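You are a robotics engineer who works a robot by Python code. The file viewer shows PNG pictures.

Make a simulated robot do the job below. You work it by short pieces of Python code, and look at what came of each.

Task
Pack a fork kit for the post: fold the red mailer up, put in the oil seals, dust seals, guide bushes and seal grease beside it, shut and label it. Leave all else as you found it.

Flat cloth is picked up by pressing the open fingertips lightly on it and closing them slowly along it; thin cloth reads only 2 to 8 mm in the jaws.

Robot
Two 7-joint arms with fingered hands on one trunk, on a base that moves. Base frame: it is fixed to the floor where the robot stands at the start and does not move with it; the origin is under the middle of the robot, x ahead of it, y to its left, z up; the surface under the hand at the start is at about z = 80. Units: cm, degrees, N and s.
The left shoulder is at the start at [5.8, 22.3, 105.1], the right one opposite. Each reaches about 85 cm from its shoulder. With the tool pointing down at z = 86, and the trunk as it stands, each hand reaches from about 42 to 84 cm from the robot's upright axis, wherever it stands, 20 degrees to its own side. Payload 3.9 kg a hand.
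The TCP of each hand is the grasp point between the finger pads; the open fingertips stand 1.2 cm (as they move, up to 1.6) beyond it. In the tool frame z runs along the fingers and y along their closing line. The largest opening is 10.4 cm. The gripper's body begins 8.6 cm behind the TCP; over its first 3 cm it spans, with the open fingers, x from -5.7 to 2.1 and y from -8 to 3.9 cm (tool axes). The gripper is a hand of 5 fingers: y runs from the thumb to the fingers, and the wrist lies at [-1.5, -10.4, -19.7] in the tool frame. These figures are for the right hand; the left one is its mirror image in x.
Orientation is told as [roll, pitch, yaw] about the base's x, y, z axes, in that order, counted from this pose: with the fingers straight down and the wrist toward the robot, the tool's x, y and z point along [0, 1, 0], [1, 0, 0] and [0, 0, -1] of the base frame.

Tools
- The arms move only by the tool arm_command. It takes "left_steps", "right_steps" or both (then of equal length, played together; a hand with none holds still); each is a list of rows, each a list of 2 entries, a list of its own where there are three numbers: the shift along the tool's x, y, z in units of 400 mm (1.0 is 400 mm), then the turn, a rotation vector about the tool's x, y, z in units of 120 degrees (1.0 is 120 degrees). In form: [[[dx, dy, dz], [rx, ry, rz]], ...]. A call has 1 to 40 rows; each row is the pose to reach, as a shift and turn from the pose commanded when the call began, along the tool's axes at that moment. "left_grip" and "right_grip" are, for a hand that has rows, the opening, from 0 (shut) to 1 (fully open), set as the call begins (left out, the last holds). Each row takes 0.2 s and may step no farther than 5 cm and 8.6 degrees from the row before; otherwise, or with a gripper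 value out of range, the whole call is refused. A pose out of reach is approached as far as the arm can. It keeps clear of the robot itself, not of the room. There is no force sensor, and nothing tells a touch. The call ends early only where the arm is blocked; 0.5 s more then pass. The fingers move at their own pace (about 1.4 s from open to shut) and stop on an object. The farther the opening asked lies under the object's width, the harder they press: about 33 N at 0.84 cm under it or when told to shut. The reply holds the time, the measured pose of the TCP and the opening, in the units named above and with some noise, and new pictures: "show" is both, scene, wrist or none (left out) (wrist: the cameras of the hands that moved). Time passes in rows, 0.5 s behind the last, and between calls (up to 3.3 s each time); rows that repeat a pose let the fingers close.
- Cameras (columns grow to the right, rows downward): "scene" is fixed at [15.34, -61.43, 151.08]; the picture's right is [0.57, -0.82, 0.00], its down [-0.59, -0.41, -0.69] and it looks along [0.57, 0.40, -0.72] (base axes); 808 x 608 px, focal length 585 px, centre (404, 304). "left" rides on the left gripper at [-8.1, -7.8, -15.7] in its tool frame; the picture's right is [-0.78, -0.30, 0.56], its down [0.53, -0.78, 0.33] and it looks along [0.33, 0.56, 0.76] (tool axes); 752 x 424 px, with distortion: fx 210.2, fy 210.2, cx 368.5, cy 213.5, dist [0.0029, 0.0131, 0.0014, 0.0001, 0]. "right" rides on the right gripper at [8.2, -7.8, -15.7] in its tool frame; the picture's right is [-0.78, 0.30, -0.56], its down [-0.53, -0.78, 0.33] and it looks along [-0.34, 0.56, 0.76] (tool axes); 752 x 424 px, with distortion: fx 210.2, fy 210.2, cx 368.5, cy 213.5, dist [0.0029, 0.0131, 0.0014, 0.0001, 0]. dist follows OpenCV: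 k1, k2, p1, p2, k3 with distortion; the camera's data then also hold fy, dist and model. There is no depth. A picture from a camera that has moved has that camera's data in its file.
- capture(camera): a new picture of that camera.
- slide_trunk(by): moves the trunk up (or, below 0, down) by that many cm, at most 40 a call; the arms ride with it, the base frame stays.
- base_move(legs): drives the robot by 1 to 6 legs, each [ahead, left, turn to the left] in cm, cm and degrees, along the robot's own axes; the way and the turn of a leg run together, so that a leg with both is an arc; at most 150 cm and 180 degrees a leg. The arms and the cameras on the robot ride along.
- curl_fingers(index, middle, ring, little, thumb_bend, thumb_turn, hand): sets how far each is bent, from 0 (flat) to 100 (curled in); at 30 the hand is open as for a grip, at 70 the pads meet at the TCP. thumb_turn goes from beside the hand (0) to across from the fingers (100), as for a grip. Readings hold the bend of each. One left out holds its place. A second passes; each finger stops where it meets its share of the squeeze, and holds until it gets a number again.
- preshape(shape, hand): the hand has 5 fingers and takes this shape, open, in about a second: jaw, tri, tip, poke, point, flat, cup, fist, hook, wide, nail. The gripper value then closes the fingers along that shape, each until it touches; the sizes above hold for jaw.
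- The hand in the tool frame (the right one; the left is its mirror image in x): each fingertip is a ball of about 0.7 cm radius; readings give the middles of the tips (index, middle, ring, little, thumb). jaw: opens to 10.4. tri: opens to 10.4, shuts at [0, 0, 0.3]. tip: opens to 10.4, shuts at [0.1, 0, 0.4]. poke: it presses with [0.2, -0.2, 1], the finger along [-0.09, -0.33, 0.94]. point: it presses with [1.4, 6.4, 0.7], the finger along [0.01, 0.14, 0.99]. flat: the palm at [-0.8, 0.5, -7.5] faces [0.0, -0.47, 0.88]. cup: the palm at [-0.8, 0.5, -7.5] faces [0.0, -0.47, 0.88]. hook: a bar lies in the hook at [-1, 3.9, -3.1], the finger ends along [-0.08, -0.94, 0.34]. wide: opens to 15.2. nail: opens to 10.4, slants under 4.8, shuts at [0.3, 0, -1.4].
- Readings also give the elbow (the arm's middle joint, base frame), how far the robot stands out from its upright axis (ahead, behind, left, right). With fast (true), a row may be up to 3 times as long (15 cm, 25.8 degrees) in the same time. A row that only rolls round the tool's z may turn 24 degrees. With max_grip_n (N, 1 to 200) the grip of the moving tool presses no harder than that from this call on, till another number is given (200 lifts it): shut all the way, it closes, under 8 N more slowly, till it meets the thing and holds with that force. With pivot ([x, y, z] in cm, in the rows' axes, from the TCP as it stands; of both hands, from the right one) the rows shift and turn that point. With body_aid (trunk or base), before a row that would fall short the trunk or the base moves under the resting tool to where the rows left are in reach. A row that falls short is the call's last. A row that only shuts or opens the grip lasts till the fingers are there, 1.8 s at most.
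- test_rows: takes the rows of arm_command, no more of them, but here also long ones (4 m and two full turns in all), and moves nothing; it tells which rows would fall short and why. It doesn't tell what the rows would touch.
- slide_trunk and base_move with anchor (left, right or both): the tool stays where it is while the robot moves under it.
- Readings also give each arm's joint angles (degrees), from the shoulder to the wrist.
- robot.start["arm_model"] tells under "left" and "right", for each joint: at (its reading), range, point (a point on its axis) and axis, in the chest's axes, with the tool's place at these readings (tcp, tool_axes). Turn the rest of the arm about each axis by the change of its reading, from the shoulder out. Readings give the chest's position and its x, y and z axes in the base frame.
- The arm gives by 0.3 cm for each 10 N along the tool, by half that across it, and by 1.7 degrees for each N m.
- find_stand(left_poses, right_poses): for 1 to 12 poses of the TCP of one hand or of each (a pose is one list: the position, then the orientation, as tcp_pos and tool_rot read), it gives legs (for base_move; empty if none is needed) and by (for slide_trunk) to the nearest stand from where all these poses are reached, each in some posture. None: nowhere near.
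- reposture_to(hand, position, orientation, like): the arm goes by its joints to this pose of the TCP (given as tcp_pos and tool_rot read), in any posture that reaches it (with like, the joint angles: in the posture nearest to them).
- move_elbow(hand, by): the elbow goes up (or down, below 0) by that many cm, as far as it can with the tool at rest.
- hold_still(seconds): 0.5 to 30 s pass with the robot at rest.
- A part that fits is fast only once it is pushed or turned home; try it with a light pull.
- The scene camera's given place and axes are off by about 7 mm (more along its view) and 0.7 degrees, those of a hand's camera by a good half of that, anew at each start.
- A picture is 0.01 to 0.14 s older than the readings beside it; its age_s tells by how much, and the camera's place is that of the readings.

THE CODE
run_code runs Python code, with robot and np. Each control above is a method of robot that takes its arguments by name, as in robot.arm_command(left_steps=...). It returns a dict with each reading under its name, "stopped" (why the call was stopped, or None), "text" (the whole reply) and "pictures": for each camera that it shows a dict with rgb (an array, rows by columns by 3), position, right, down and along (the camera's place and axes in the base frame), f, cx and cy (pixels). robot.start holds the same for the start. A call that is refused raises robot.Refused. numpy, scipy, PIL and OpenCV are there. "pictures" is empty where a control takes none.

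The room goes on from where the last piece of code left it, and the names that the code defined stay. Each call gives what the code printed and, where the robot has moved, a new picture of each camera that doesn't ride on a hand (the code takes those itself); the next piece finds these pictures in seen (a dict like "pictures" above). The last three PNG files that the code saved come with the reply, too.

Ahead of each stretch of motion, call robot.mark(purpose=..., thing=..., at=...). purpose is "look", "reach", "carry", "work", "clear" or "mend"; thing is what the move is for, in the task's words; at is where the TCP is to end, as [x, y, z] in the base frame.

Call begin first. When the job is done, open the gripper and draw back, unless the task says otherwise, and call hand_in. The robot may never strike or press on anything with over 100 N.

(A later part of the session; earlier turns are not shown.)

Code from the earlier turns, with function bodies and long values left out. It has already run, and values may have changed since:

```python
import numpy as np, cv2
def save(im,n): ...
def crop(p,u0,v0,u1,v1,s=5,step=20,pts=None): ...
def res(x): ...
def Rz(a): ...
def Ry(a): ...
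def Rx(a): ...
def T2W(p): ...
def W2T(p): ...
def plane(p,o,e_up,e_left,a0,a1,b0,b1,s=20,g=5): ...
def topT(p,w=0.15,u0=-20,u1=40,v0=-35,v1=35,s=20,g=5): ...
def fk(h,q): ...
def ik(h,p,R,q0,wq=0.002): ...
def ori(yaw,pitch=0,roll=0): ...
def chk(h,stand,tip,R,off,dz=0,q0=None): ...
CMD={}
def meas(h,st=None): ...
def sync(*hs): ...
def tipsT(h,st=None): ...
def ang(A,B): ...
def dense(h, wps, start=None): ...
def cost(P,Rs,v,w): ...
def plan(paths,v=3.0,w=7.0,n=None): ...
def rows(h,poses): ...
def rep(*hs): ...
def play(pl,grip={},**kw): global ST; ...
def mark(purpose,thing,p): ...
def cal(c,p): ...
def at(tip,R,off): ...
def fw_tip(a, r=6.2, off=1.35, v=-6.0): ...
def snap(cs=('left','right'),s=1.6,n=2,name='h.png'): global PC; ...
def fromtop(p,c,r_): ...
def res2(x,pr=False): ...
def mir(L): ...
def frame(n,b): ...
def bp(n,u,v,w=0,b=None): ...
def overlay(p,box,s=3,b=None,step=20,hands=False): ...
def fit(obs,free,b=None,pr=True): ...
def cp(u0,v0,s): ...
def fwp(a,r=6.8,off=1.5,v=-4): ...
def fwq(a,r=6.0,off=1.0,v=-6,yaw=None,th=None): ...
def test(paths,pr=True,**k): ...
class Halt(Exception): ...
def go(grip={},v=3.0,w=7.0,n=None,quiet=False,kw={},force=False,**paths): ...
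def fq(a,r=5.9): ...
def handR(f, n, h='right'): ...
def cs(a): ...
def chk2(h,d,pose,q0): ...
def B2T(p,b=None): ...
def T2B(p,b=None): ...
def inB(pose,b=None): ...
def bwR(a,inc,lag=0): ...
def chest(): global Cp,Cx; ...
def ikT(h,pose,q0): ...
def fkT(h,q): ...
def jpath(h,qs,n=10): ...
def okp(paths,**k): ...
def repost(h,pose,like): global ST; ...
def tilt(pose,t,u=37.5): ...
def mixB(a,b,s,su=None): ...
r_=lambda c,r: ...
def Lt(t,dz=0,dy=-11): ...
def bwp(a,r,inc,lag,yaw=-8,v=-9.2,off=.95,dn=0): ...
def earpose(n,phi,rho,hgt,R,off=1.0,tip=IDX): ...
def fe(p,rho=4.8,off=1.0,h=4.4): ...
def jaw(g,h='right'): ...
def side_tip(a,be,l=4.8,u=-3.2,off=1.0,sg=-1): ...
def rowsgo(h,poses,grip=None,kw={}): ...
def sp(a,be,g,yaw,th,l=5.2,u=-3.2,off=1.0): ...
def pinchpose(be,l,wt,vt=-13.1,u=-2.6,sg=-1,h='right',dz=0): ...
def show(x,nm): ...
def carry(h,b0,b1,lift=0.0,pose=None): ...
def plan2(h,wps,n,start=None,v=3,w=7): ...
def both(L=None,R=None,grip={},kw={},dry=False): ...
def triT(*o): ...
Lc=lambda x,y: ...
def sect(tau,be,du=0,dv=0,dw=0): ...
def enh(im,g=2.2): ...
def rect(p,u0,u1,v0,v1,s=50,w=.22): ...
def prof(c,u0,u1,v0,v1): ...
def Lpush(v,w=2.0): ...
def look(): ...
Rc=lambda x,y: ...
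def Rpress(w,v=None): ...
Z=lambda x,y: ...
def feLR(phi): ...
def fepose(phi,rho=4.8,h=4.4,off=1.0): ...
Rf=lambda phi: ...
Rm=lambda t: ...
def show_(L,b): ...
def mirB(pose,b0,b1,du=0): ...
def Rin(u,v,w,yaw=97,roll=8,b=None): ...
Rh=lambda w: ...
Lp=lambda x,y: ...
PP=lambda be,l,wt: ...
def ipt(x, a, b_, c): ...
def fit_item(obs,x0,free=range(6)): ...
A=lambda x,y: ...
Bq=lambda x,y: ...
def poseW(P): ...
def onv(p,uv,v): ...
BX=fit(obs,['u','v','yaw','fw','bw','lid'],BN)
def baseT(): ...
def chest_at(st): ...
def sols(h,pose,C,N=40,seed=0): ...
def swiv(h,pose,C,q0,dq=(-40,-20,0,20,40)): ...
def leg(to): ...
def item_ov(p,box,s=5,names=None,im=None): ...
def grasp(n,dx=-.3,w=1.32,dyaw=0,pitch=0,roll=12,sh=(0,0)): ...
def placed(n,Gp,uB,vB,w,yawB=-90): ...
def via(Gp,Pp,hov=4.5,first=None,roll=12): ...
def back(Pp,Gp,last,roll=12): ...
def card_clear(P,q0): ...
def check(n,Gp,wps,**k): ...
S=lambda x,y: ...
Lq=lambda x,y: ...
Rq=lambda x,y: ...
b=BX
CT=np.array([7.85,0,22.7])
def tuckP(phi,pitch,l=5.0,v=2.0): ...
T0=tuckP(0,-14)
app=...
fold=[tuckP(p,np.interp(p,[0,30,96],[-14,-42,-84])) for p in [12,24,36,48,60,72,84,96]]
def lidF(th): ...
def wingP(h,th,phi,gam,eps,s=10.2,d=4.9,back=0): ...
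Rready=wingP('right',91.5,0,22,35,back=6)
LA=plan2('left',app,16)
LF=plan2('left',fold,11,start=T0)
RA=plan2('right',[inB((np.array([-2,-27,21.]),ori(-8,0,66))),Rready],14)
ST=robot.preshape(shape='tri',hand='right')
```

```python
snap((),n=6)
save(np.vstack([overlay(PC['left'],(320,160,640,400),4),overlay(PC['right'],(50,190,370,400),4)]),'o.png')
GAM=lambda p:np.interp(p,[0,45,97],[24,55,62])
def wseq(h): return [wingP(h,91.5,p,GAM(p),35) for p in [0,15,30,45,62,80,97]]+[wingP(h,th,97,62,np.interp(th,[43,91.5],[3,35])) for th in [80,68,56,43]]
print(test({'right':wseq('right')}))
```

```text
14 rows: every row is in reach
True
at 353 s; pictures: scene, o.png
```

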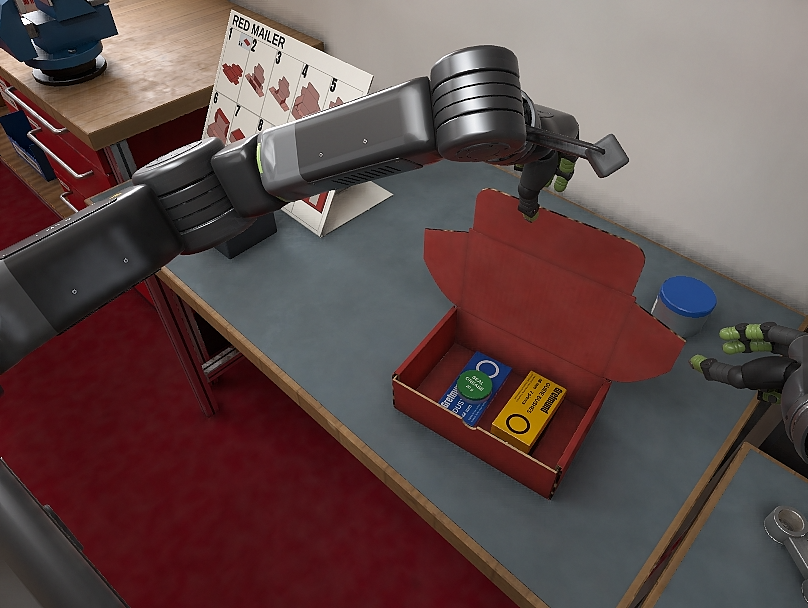

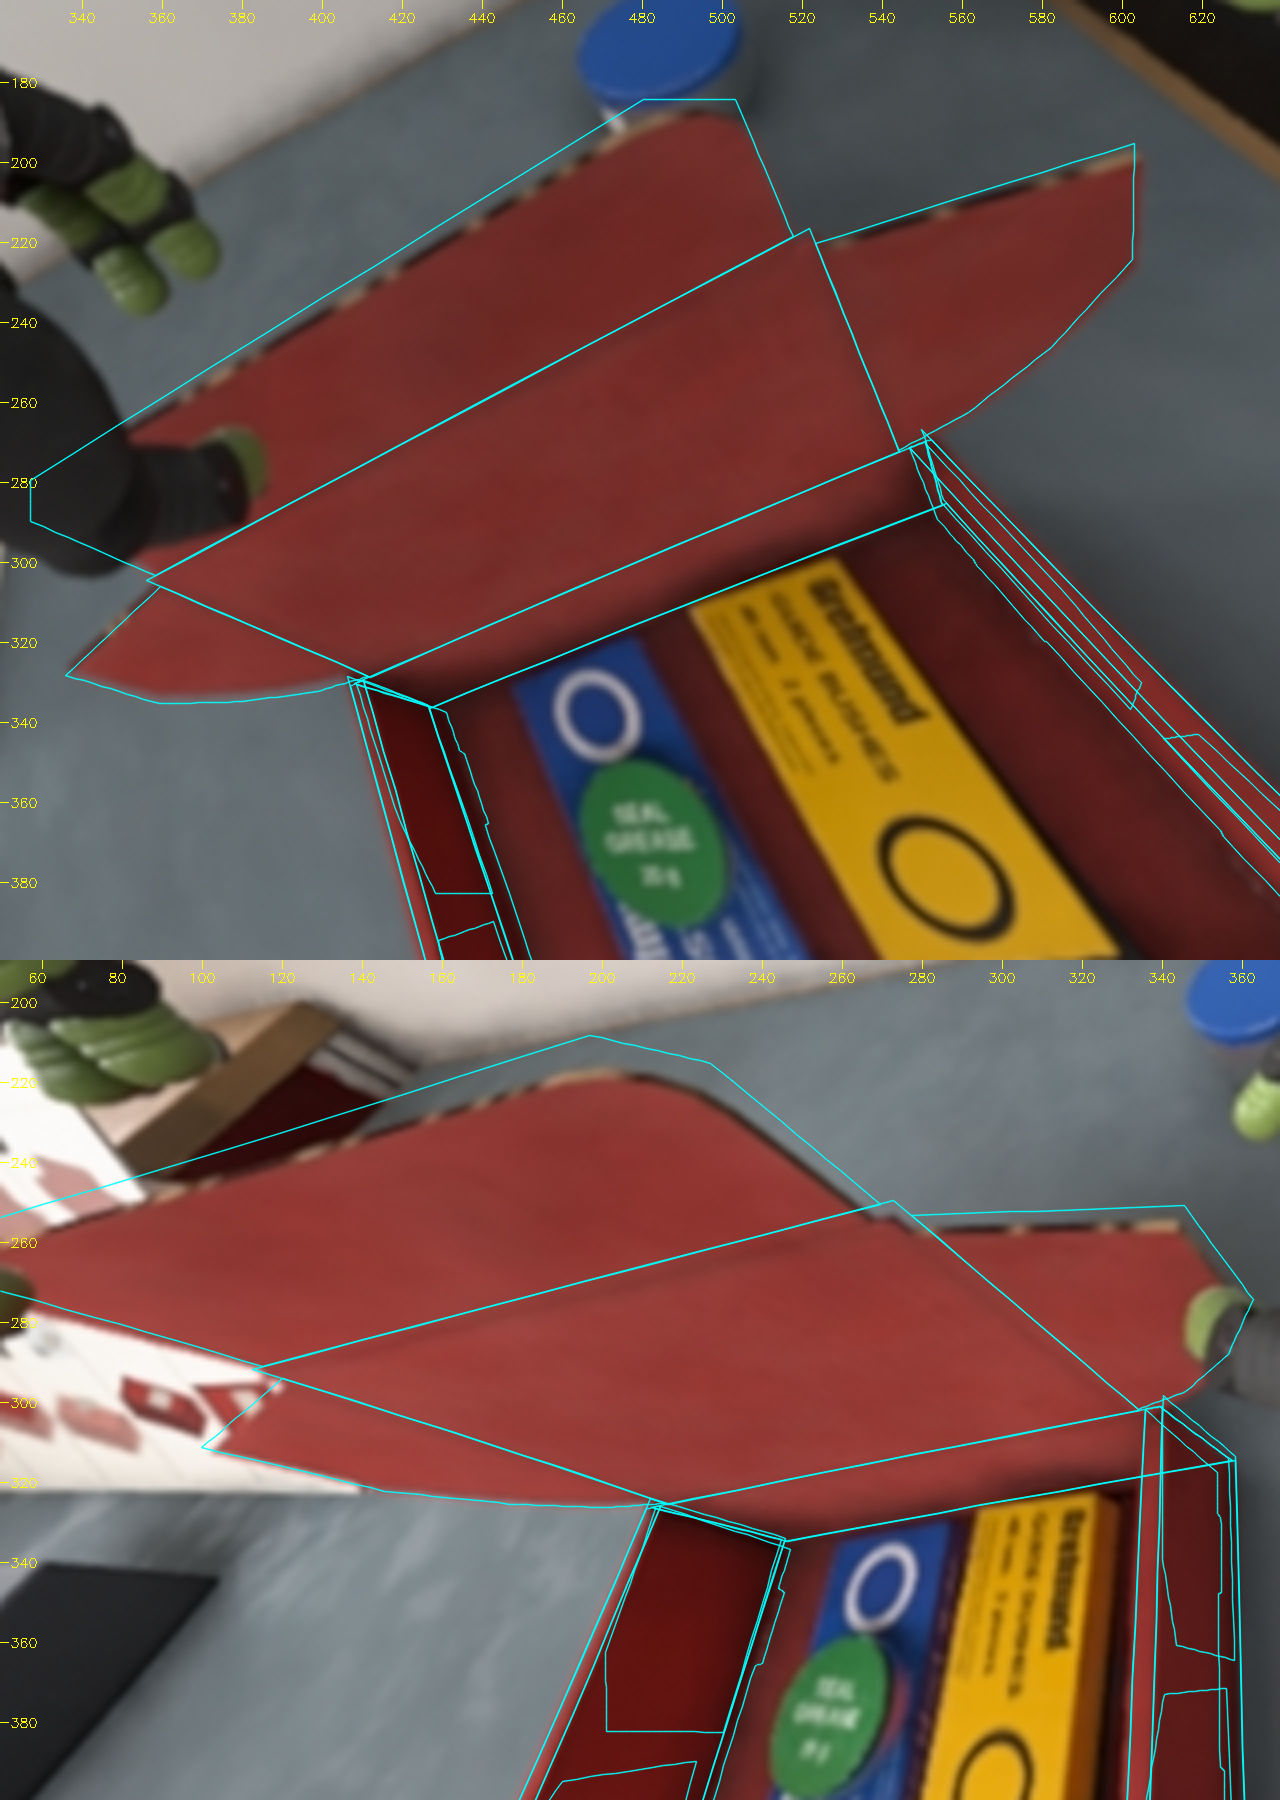

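```python
CT=np.array([7.62,0,22.7])
T0=tuckP(0,-12,l=4.9)
fold=[tuckP(p,np.interp(p,[0,30,96],[-12,-42,-84]),l=4.9) for p in [12,24,36,48,60,72,84,95]]
both(plan2('left',[T0],3))
both([T0]*3,grip={'left':0.0},kw=dict(max_grip_n=30))
mark('work','tuck flap',fold[-1][0])
LF=plan2('left',fold,12)
both(LF[:6])
snap()
print(np.array([T2B(p) for p in tipsT('left')]).round(2))
b=dict(BX);b.update(lid=-2,tuck=42)
save(overlay(PC['scene'],(380,170,700,510),3,b),'o.png')
```

```text
left tcp [13.42 -2.72 27.97] rpy [  0.  -11.9   9.2] err [0.11 0.17 0.03] 0.1 open 3.68 q [ 85   7 -63  79  31 -92  60] elbow [-16.  20.  33.]
left tcp [13.44 -2.7  27.93] rpy [ -0.1 -11.9   9.3] err [ 0.12  0.2  -0.01] 0.2 open 0.03 q [ 85   7 -63  79  31 -92  60] elbow [-16.  20.  33.]
left tcp [ 9.94 -3.23 27.25] rpy [ -1.  -47.9  10. ] err [-0.17  0.19  0.49] 0.7 open 0.03 q [ 76  14 -80 104  -9 -92  82] elbow [-18.  24.  28.]
[[ 4.64  1.42 27.28]
 [ 4.71  3.11 27.25]
 [-1.04  4.74 31.2 ]
 [-1.39  5.94 31.58]
 [ 3.78  2.19 26.54]]
at 359 s; pictures: scene, h.png, o.png
```

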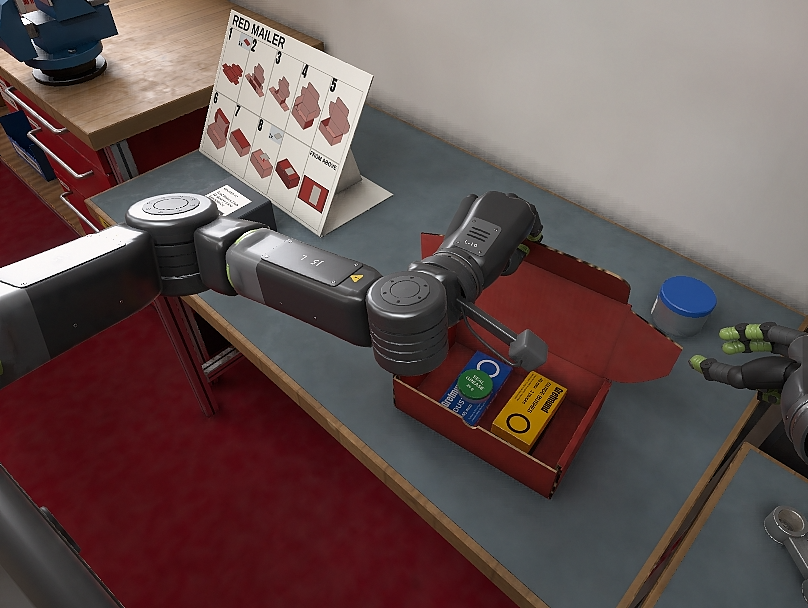

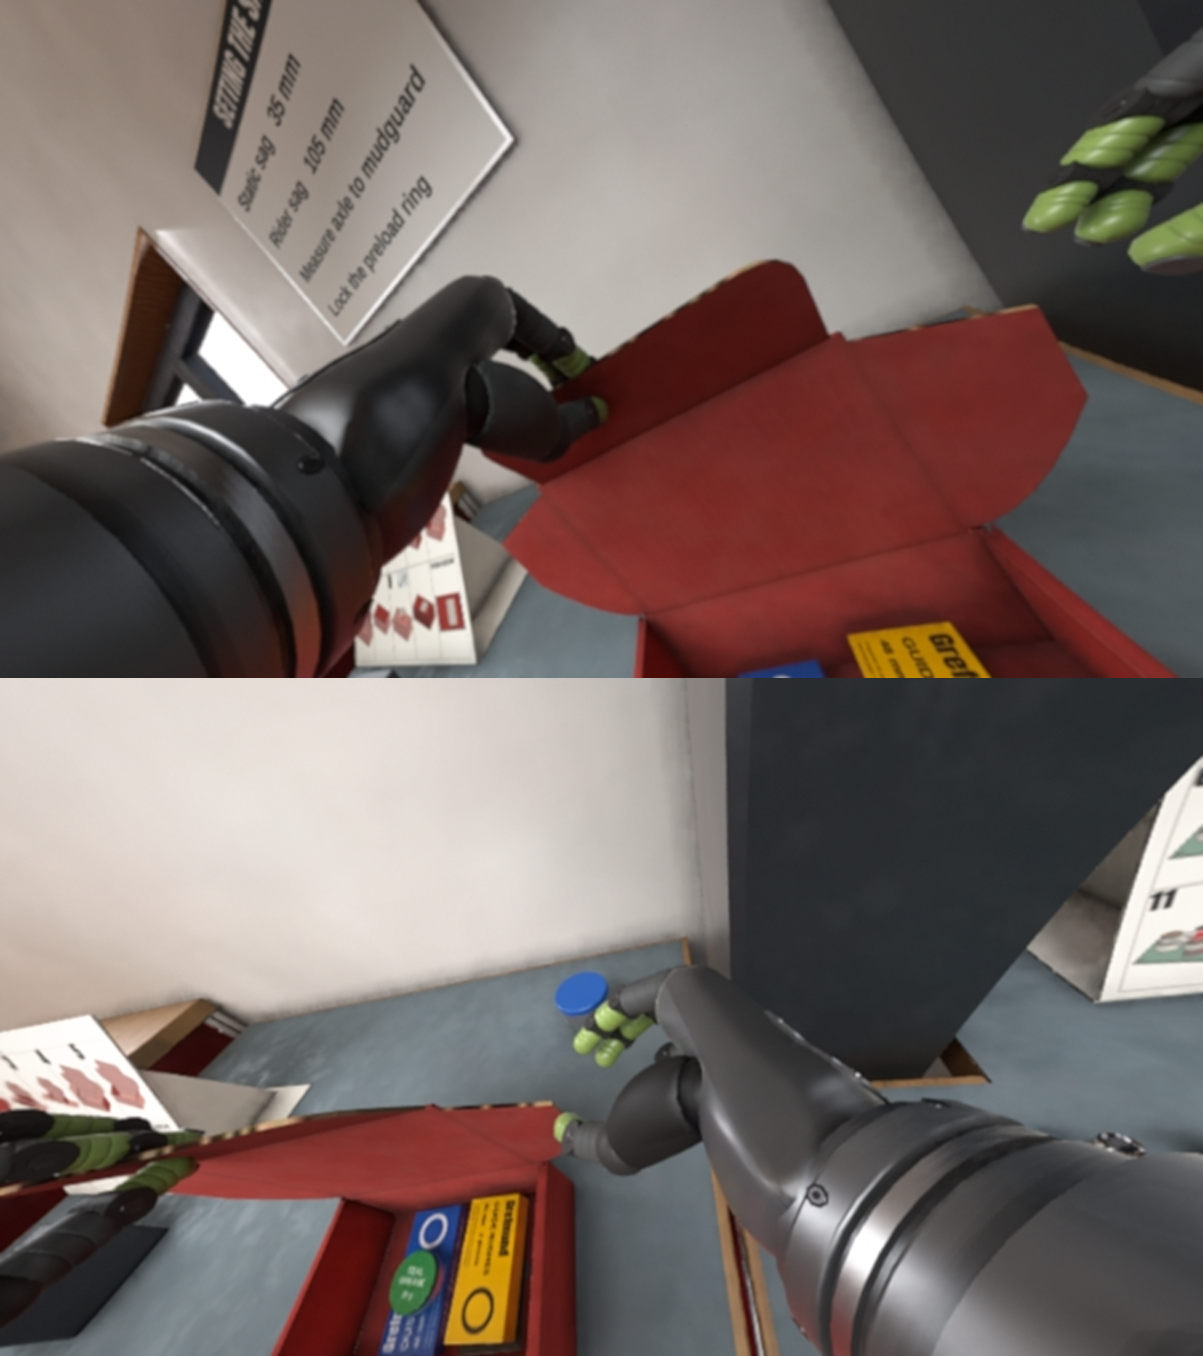

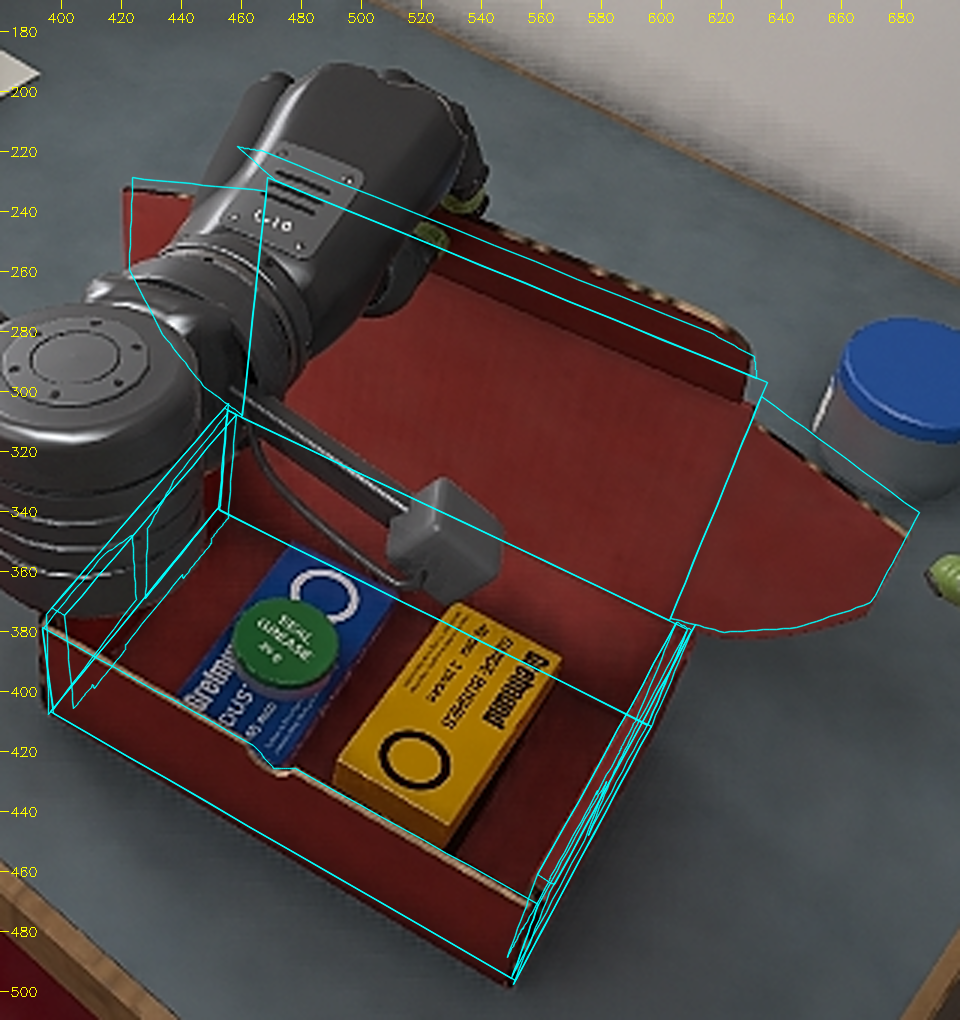

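```python
both(LF[6:])
snap()
print(np.array([T2B(p) for p in tipsT('left')]).round(2))
b=dict(BX);b.update(lid=-1,tuck=92)
save(np.hstack([overlay(PC['scene'],(480,210,700,410),3,b),overlay(PC['right'],(120,200,370,400),3,b)]),'o.png')
```

```text
left tcp [ 8.07 -3.61 22.95] rpy [ -3.9 -84.2  13. ] err [-0.16  0.11  0.64] 0.9 open 0.03 q [  68   12 -102   91  -56  -97  104] elbow [-20.  23.  23.]
[[ 2.69  1.31 23.18]
 [ 2.7   3.07 23.2 ]
 [-4.29  4.63 23.06]
 [-4.8   5.83 23.16]
 [ 2.36  2.12 22.15]]
at 361 s; pictures: scene, h.png, o.png
```

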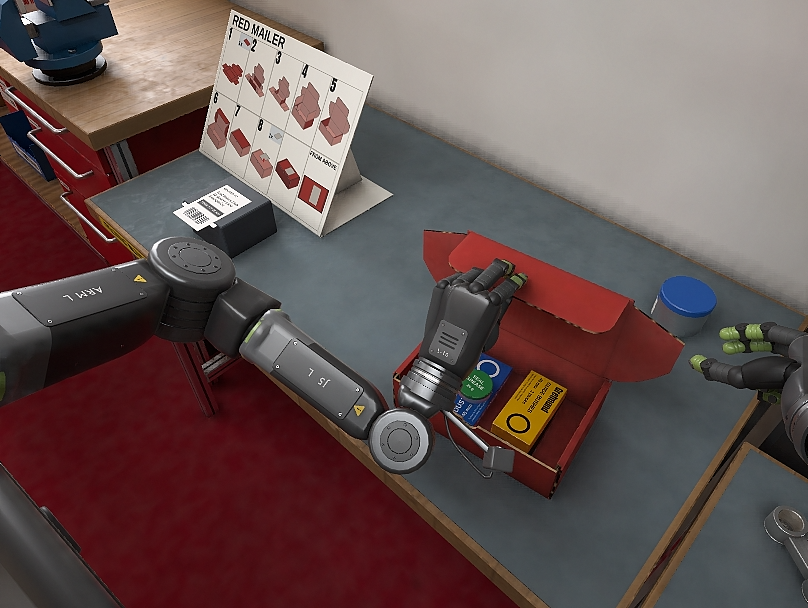

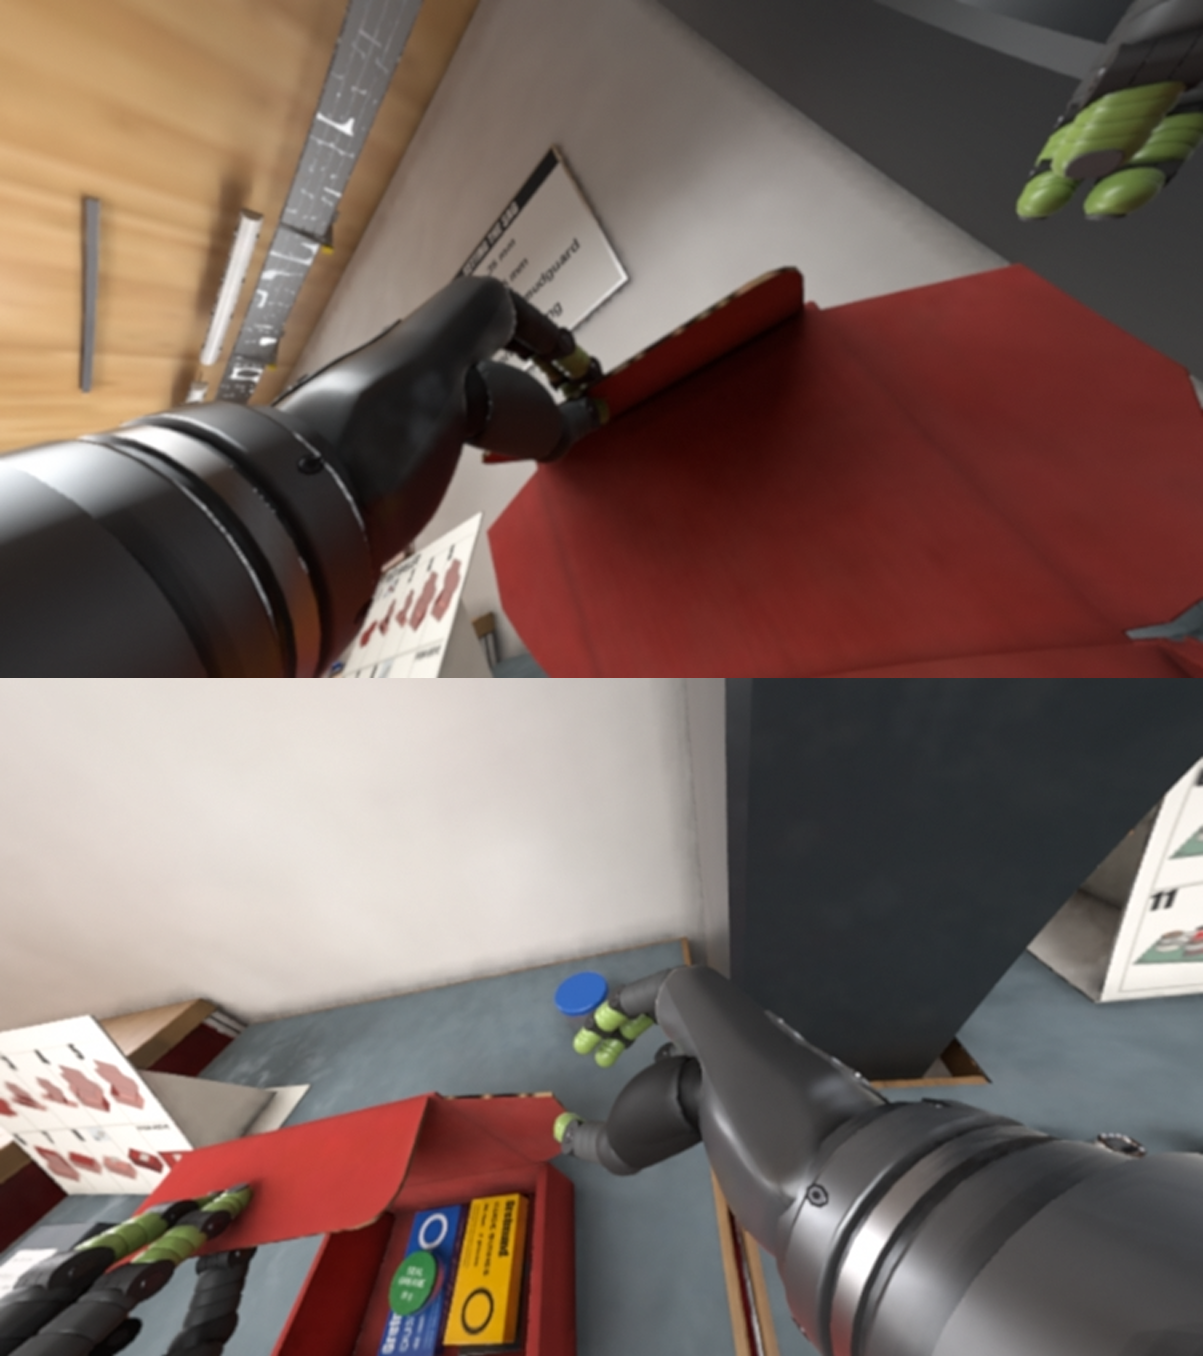

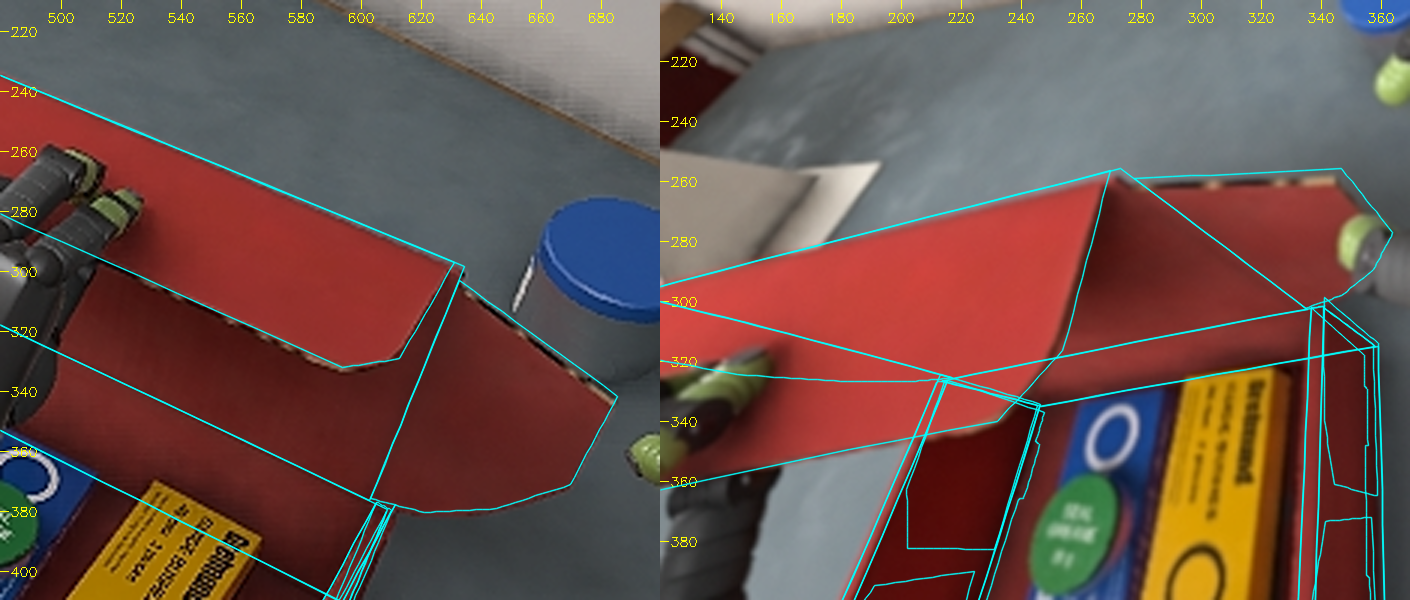

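```python
r1=[tuckP(p,q,l=4.9) for p,q in [(84,-78),(70,-71),(57,-64)]]
P=r1[-1];out=(P[0]-P[1][:,2]*4.8,P[1])
Lready=wingP('left',90,0,22,35,back=5.5)
LA=r1+plan2('left',[out,inB((np.array([-2.5,13,26.5]),ori(10,-32,-28))),inB((np.array([3,21,23.]),ori(19,-6,-50))),Lready],14,start=P)
both(LA+plan2('left',wseq('left'),14,start=Lready),dry=True)
mark('reach','lid wings',Lready[0])
both(LA,grip={'left':.36})
snap(n=6)
b=dict(BX);b.update(lid=-1,tuck=55)
save(np.vstack([overlay(PC['left'],(320,160,640,400),4,b),overlay(PC['right'],(90,190,410,400),4,b)]),'o.png')
```

```text
31 rows ok
left tcp [ 8.52 14.89 21.33] rpy [-55.1   0.3  31.3] err [-0.02  0.02 -0.18] 0.3 open 3.81 q [ 58  54 -56 108  41 -45 103] elbow [-33.  43.  26.]
at 365 s; pictures: scene, h.png, o.png
```

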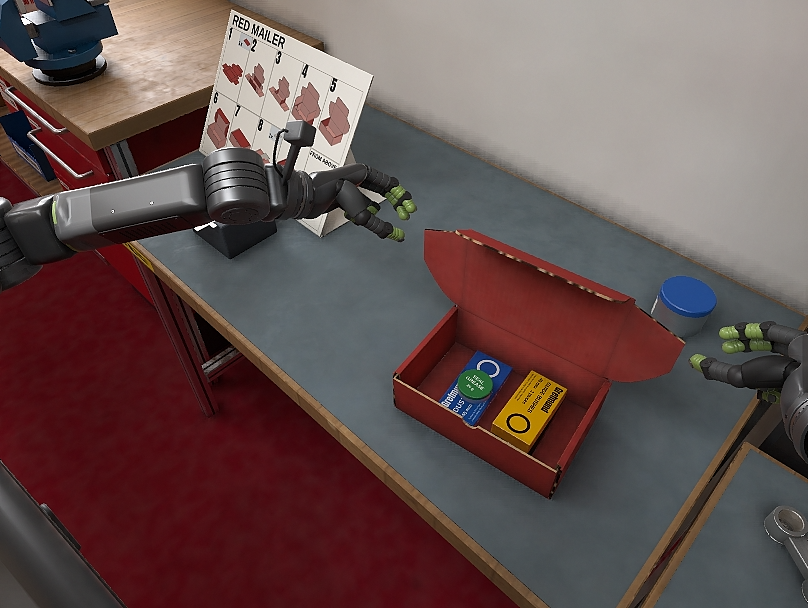

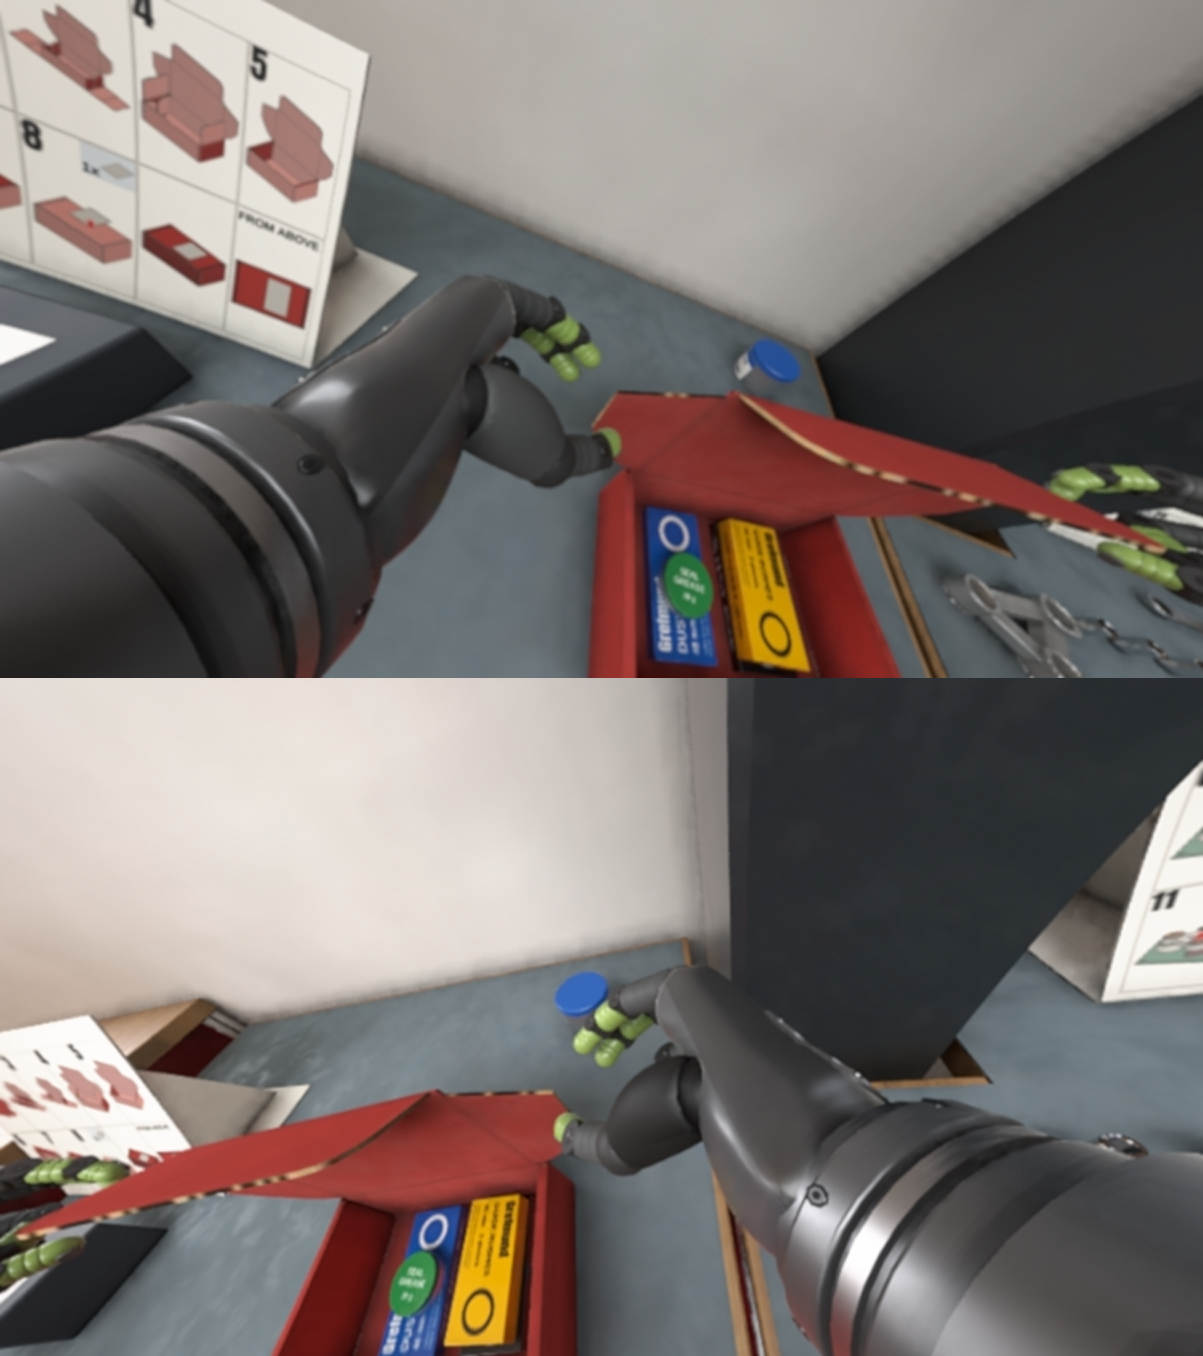

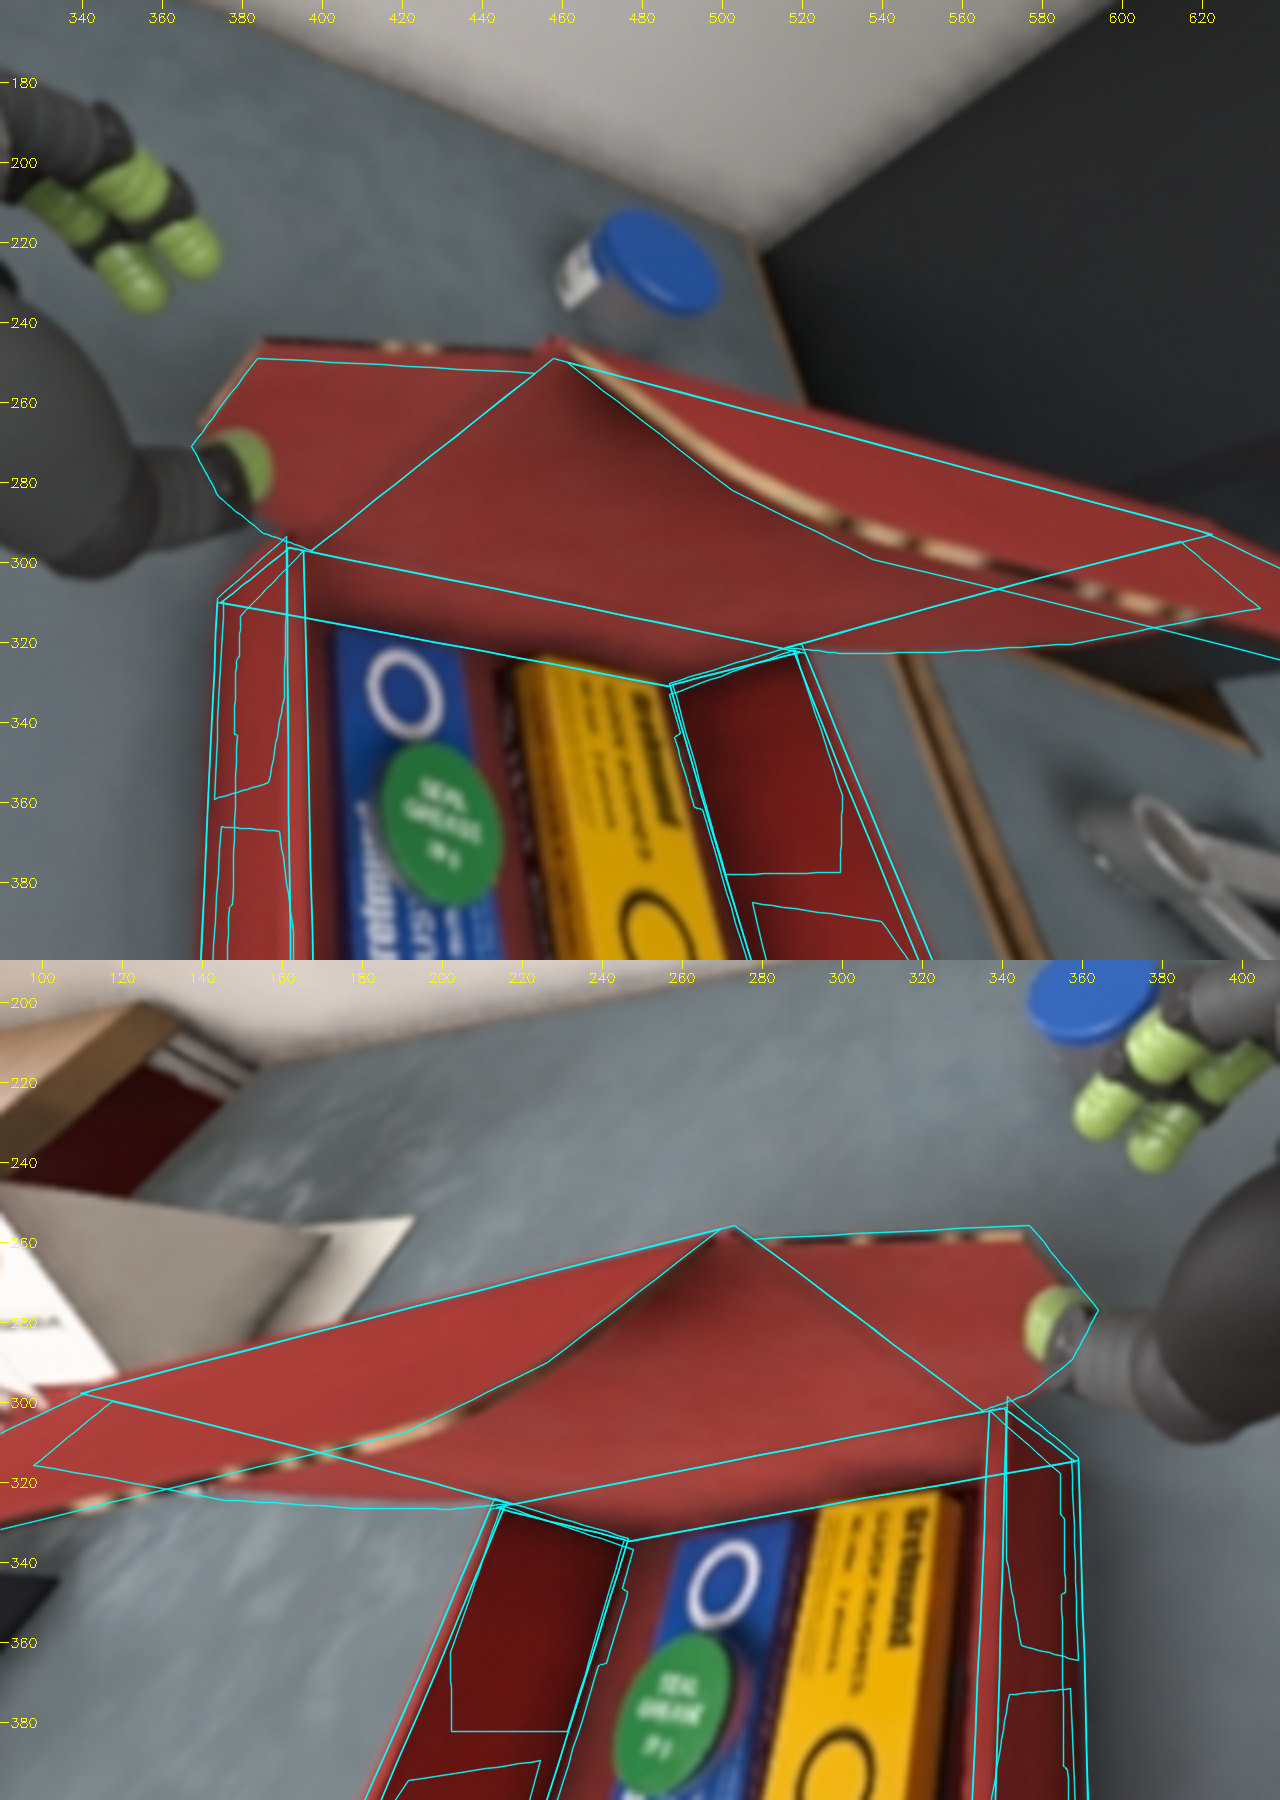

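```python
BX.update(lid=-1.5,tuck=55)
OFF={'left':Rz(BX['yaw'])@np.array([.25,0,0])+[0,0,.1],'right':Rz(BX['yaw'])@np.array([-.25,0,0])-[.2,.08,-.1]}
def WP(h,*a,du=0,**k):
    p,R=wingP(h,*a,**k);return p+OFF[h]+Rz(BX['yaw'])@np.array([du,0,0]),R
A={h:plan2(h,[WP(h,90,0,20,35,back=3.2,du=.9),WP(h,90,0,18,35)],5) for h in ['left','right']}
both(A['left'],A['right'])
snap(n=4)
for h in A: print(np.array([T2B(p) for p in tipsT(h)]).round(2)[[0,1,4]])
```

```text
left tcp [11.18 11.08 18.43] rpy [-55.    0.1  27.4] err [ 0.05  0.02 -0.02] 0.2 open 3.81 q [ 58  46 -58 100  40 -42  99] elbow [-30.  39.  24.]
right tcp [ 15.76 -20.87  18.17] rpy [55.1  0.3 -8.7] err [ 0.15  0.06 -0.28] 0.3 open 3.82 q [ 108   49 -129   87   -1    2  170] elbow [-20. -51.  41.]
[[10.47 16.11 18.9 ]
 [10.12 17.19 17.47]
 [ 5.25 15.07 18.24]]
[[  9.74 -16.08  18.65]
 [  9.45 -17.12  17.19]
 [  4.61 -15.02  17.94]]
at 367 s; pictures: scene, h.png
```

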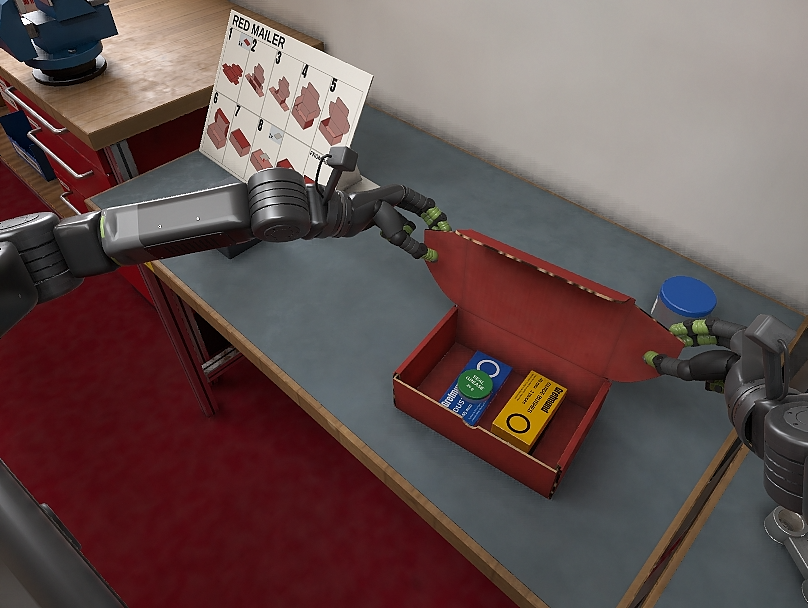

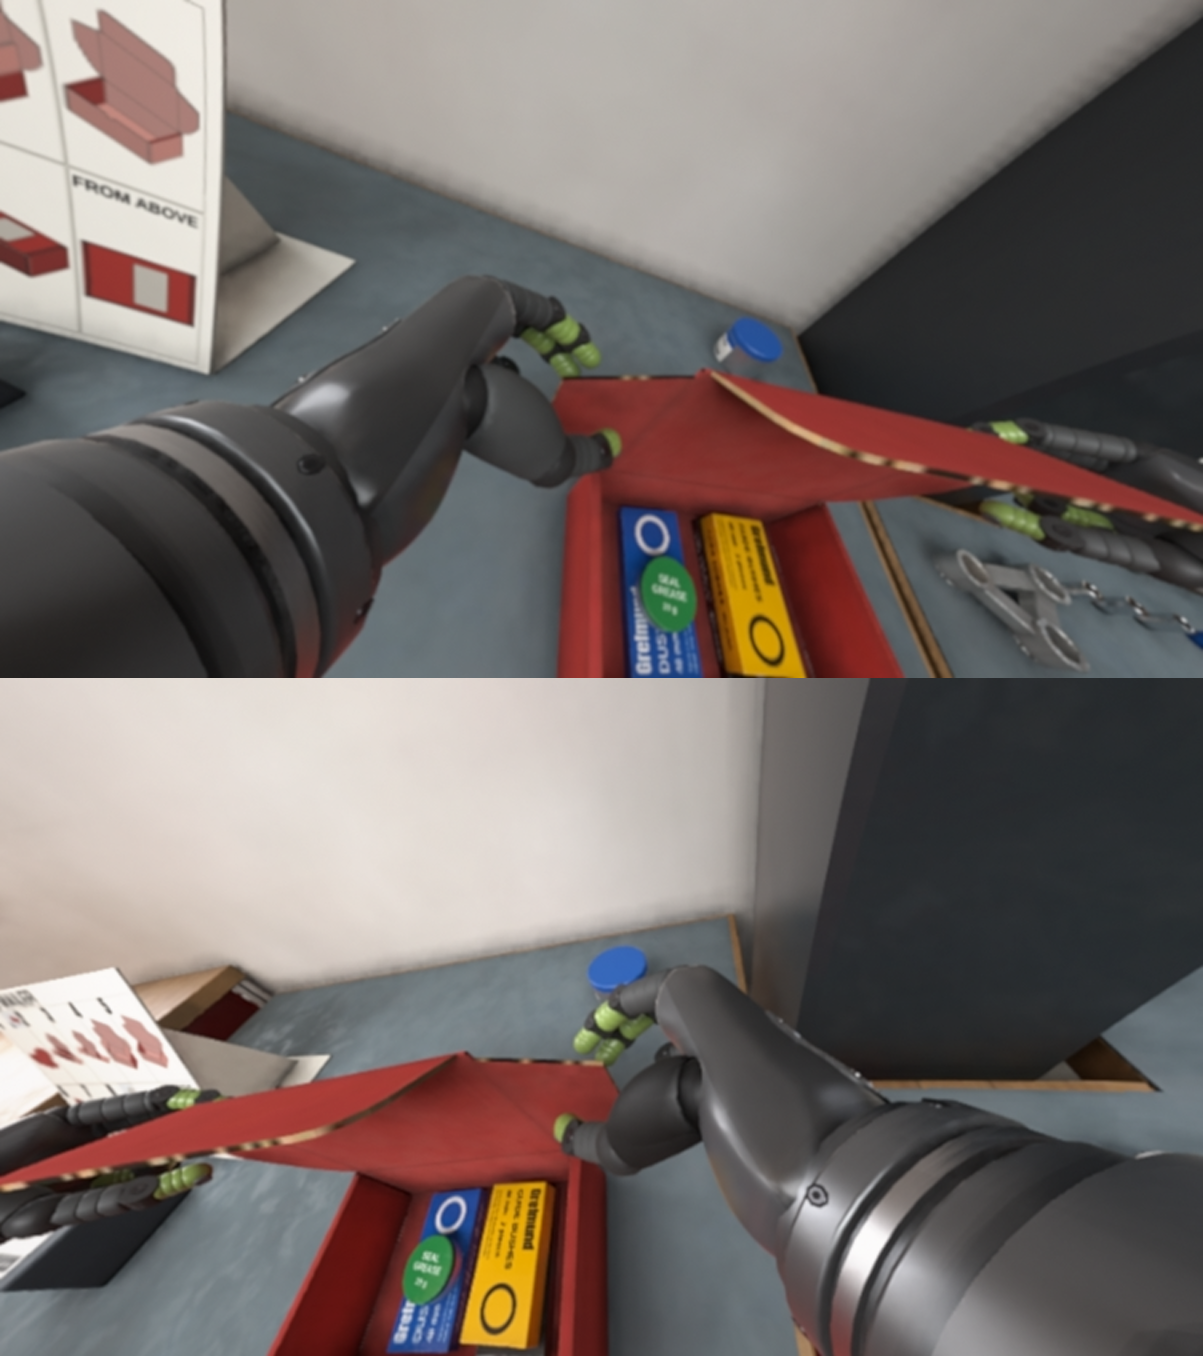

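```python
PCcard=dict(PC)
both([CMD['left']]*3,[CMD['right']]*3,grip={'left':0.,'right':0.},kw=dict(max_grip_n=30))
GAM=lambda p:np.interp(p,[0,40,97],[18,52,64])
def Wrows(ths,phs,epss): return {h:[WP(h,t,p,GAM(p),e) for t,p,e in zip(ths,phs,epss)] for h in ['left','right']}
phs=[4,11,19,28,38,48,55]
A=Wrows([90]*7,phs,[35]*7)
mark('work','lid wings',A['left'][-1][0])
both(A['left'],A['right'])
snap(n=4)
for h in A: print(np.array([T2B(p) for p in tipsT(h)]).round(2)[[0,1,4]])
b=dict(BX);b.update(wiL=52,wiR=52)
save(overlay(PC['scene'],(380,190,700,510),3,b),'o.png')
```

```text
left tcp [11.29 10.94 18.42] rpy [-55.    0.   27.1] err [ 0.15 -0.12 -0.03] 0.1 open 0.07 q [ 58  46 -58 100  40 -42  99] elbow [-30.  39.  24.]
right tcp [ 15.63 -20.74  18.15] rpy [55.3  0.3 -8.5] err [ 0.02  0.19 -0.3 ] 0.5 open 0.0 q [ 108   49 -129   87   -1    2  170] elbow [-20. -51.  42.]
left tcp [ 7.45  8.65 18.57] rpy [-54.8  -0.1  64.8] err [0.07 0.43 0.12] 0.5 open 0.1 q [ 52  28 -57 114  -2 -93 134] elbow [-27.  31.  18.]
right tcp [ 11.24 -19.68  18.3 ] rpy [ 54.7   0.1 -46.6] err [ 0.09 -0.25 -0.15] 0.7 open 0.0 q [  99   48 -114  115   18  -65  167] elbow [-19. -50.  39.]
[[ 4.47 14.46 18.82]
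 [ 3.79 14.9  17.75]
 [ 3.46 13.83 18.51]]
[[  3.71 -14.04  18.81]
 [  2.92 -14.88  17.41]
 [  2.55 -13.55  18.17]]
at 371 s; pictures: scene, h.png, o.png
```

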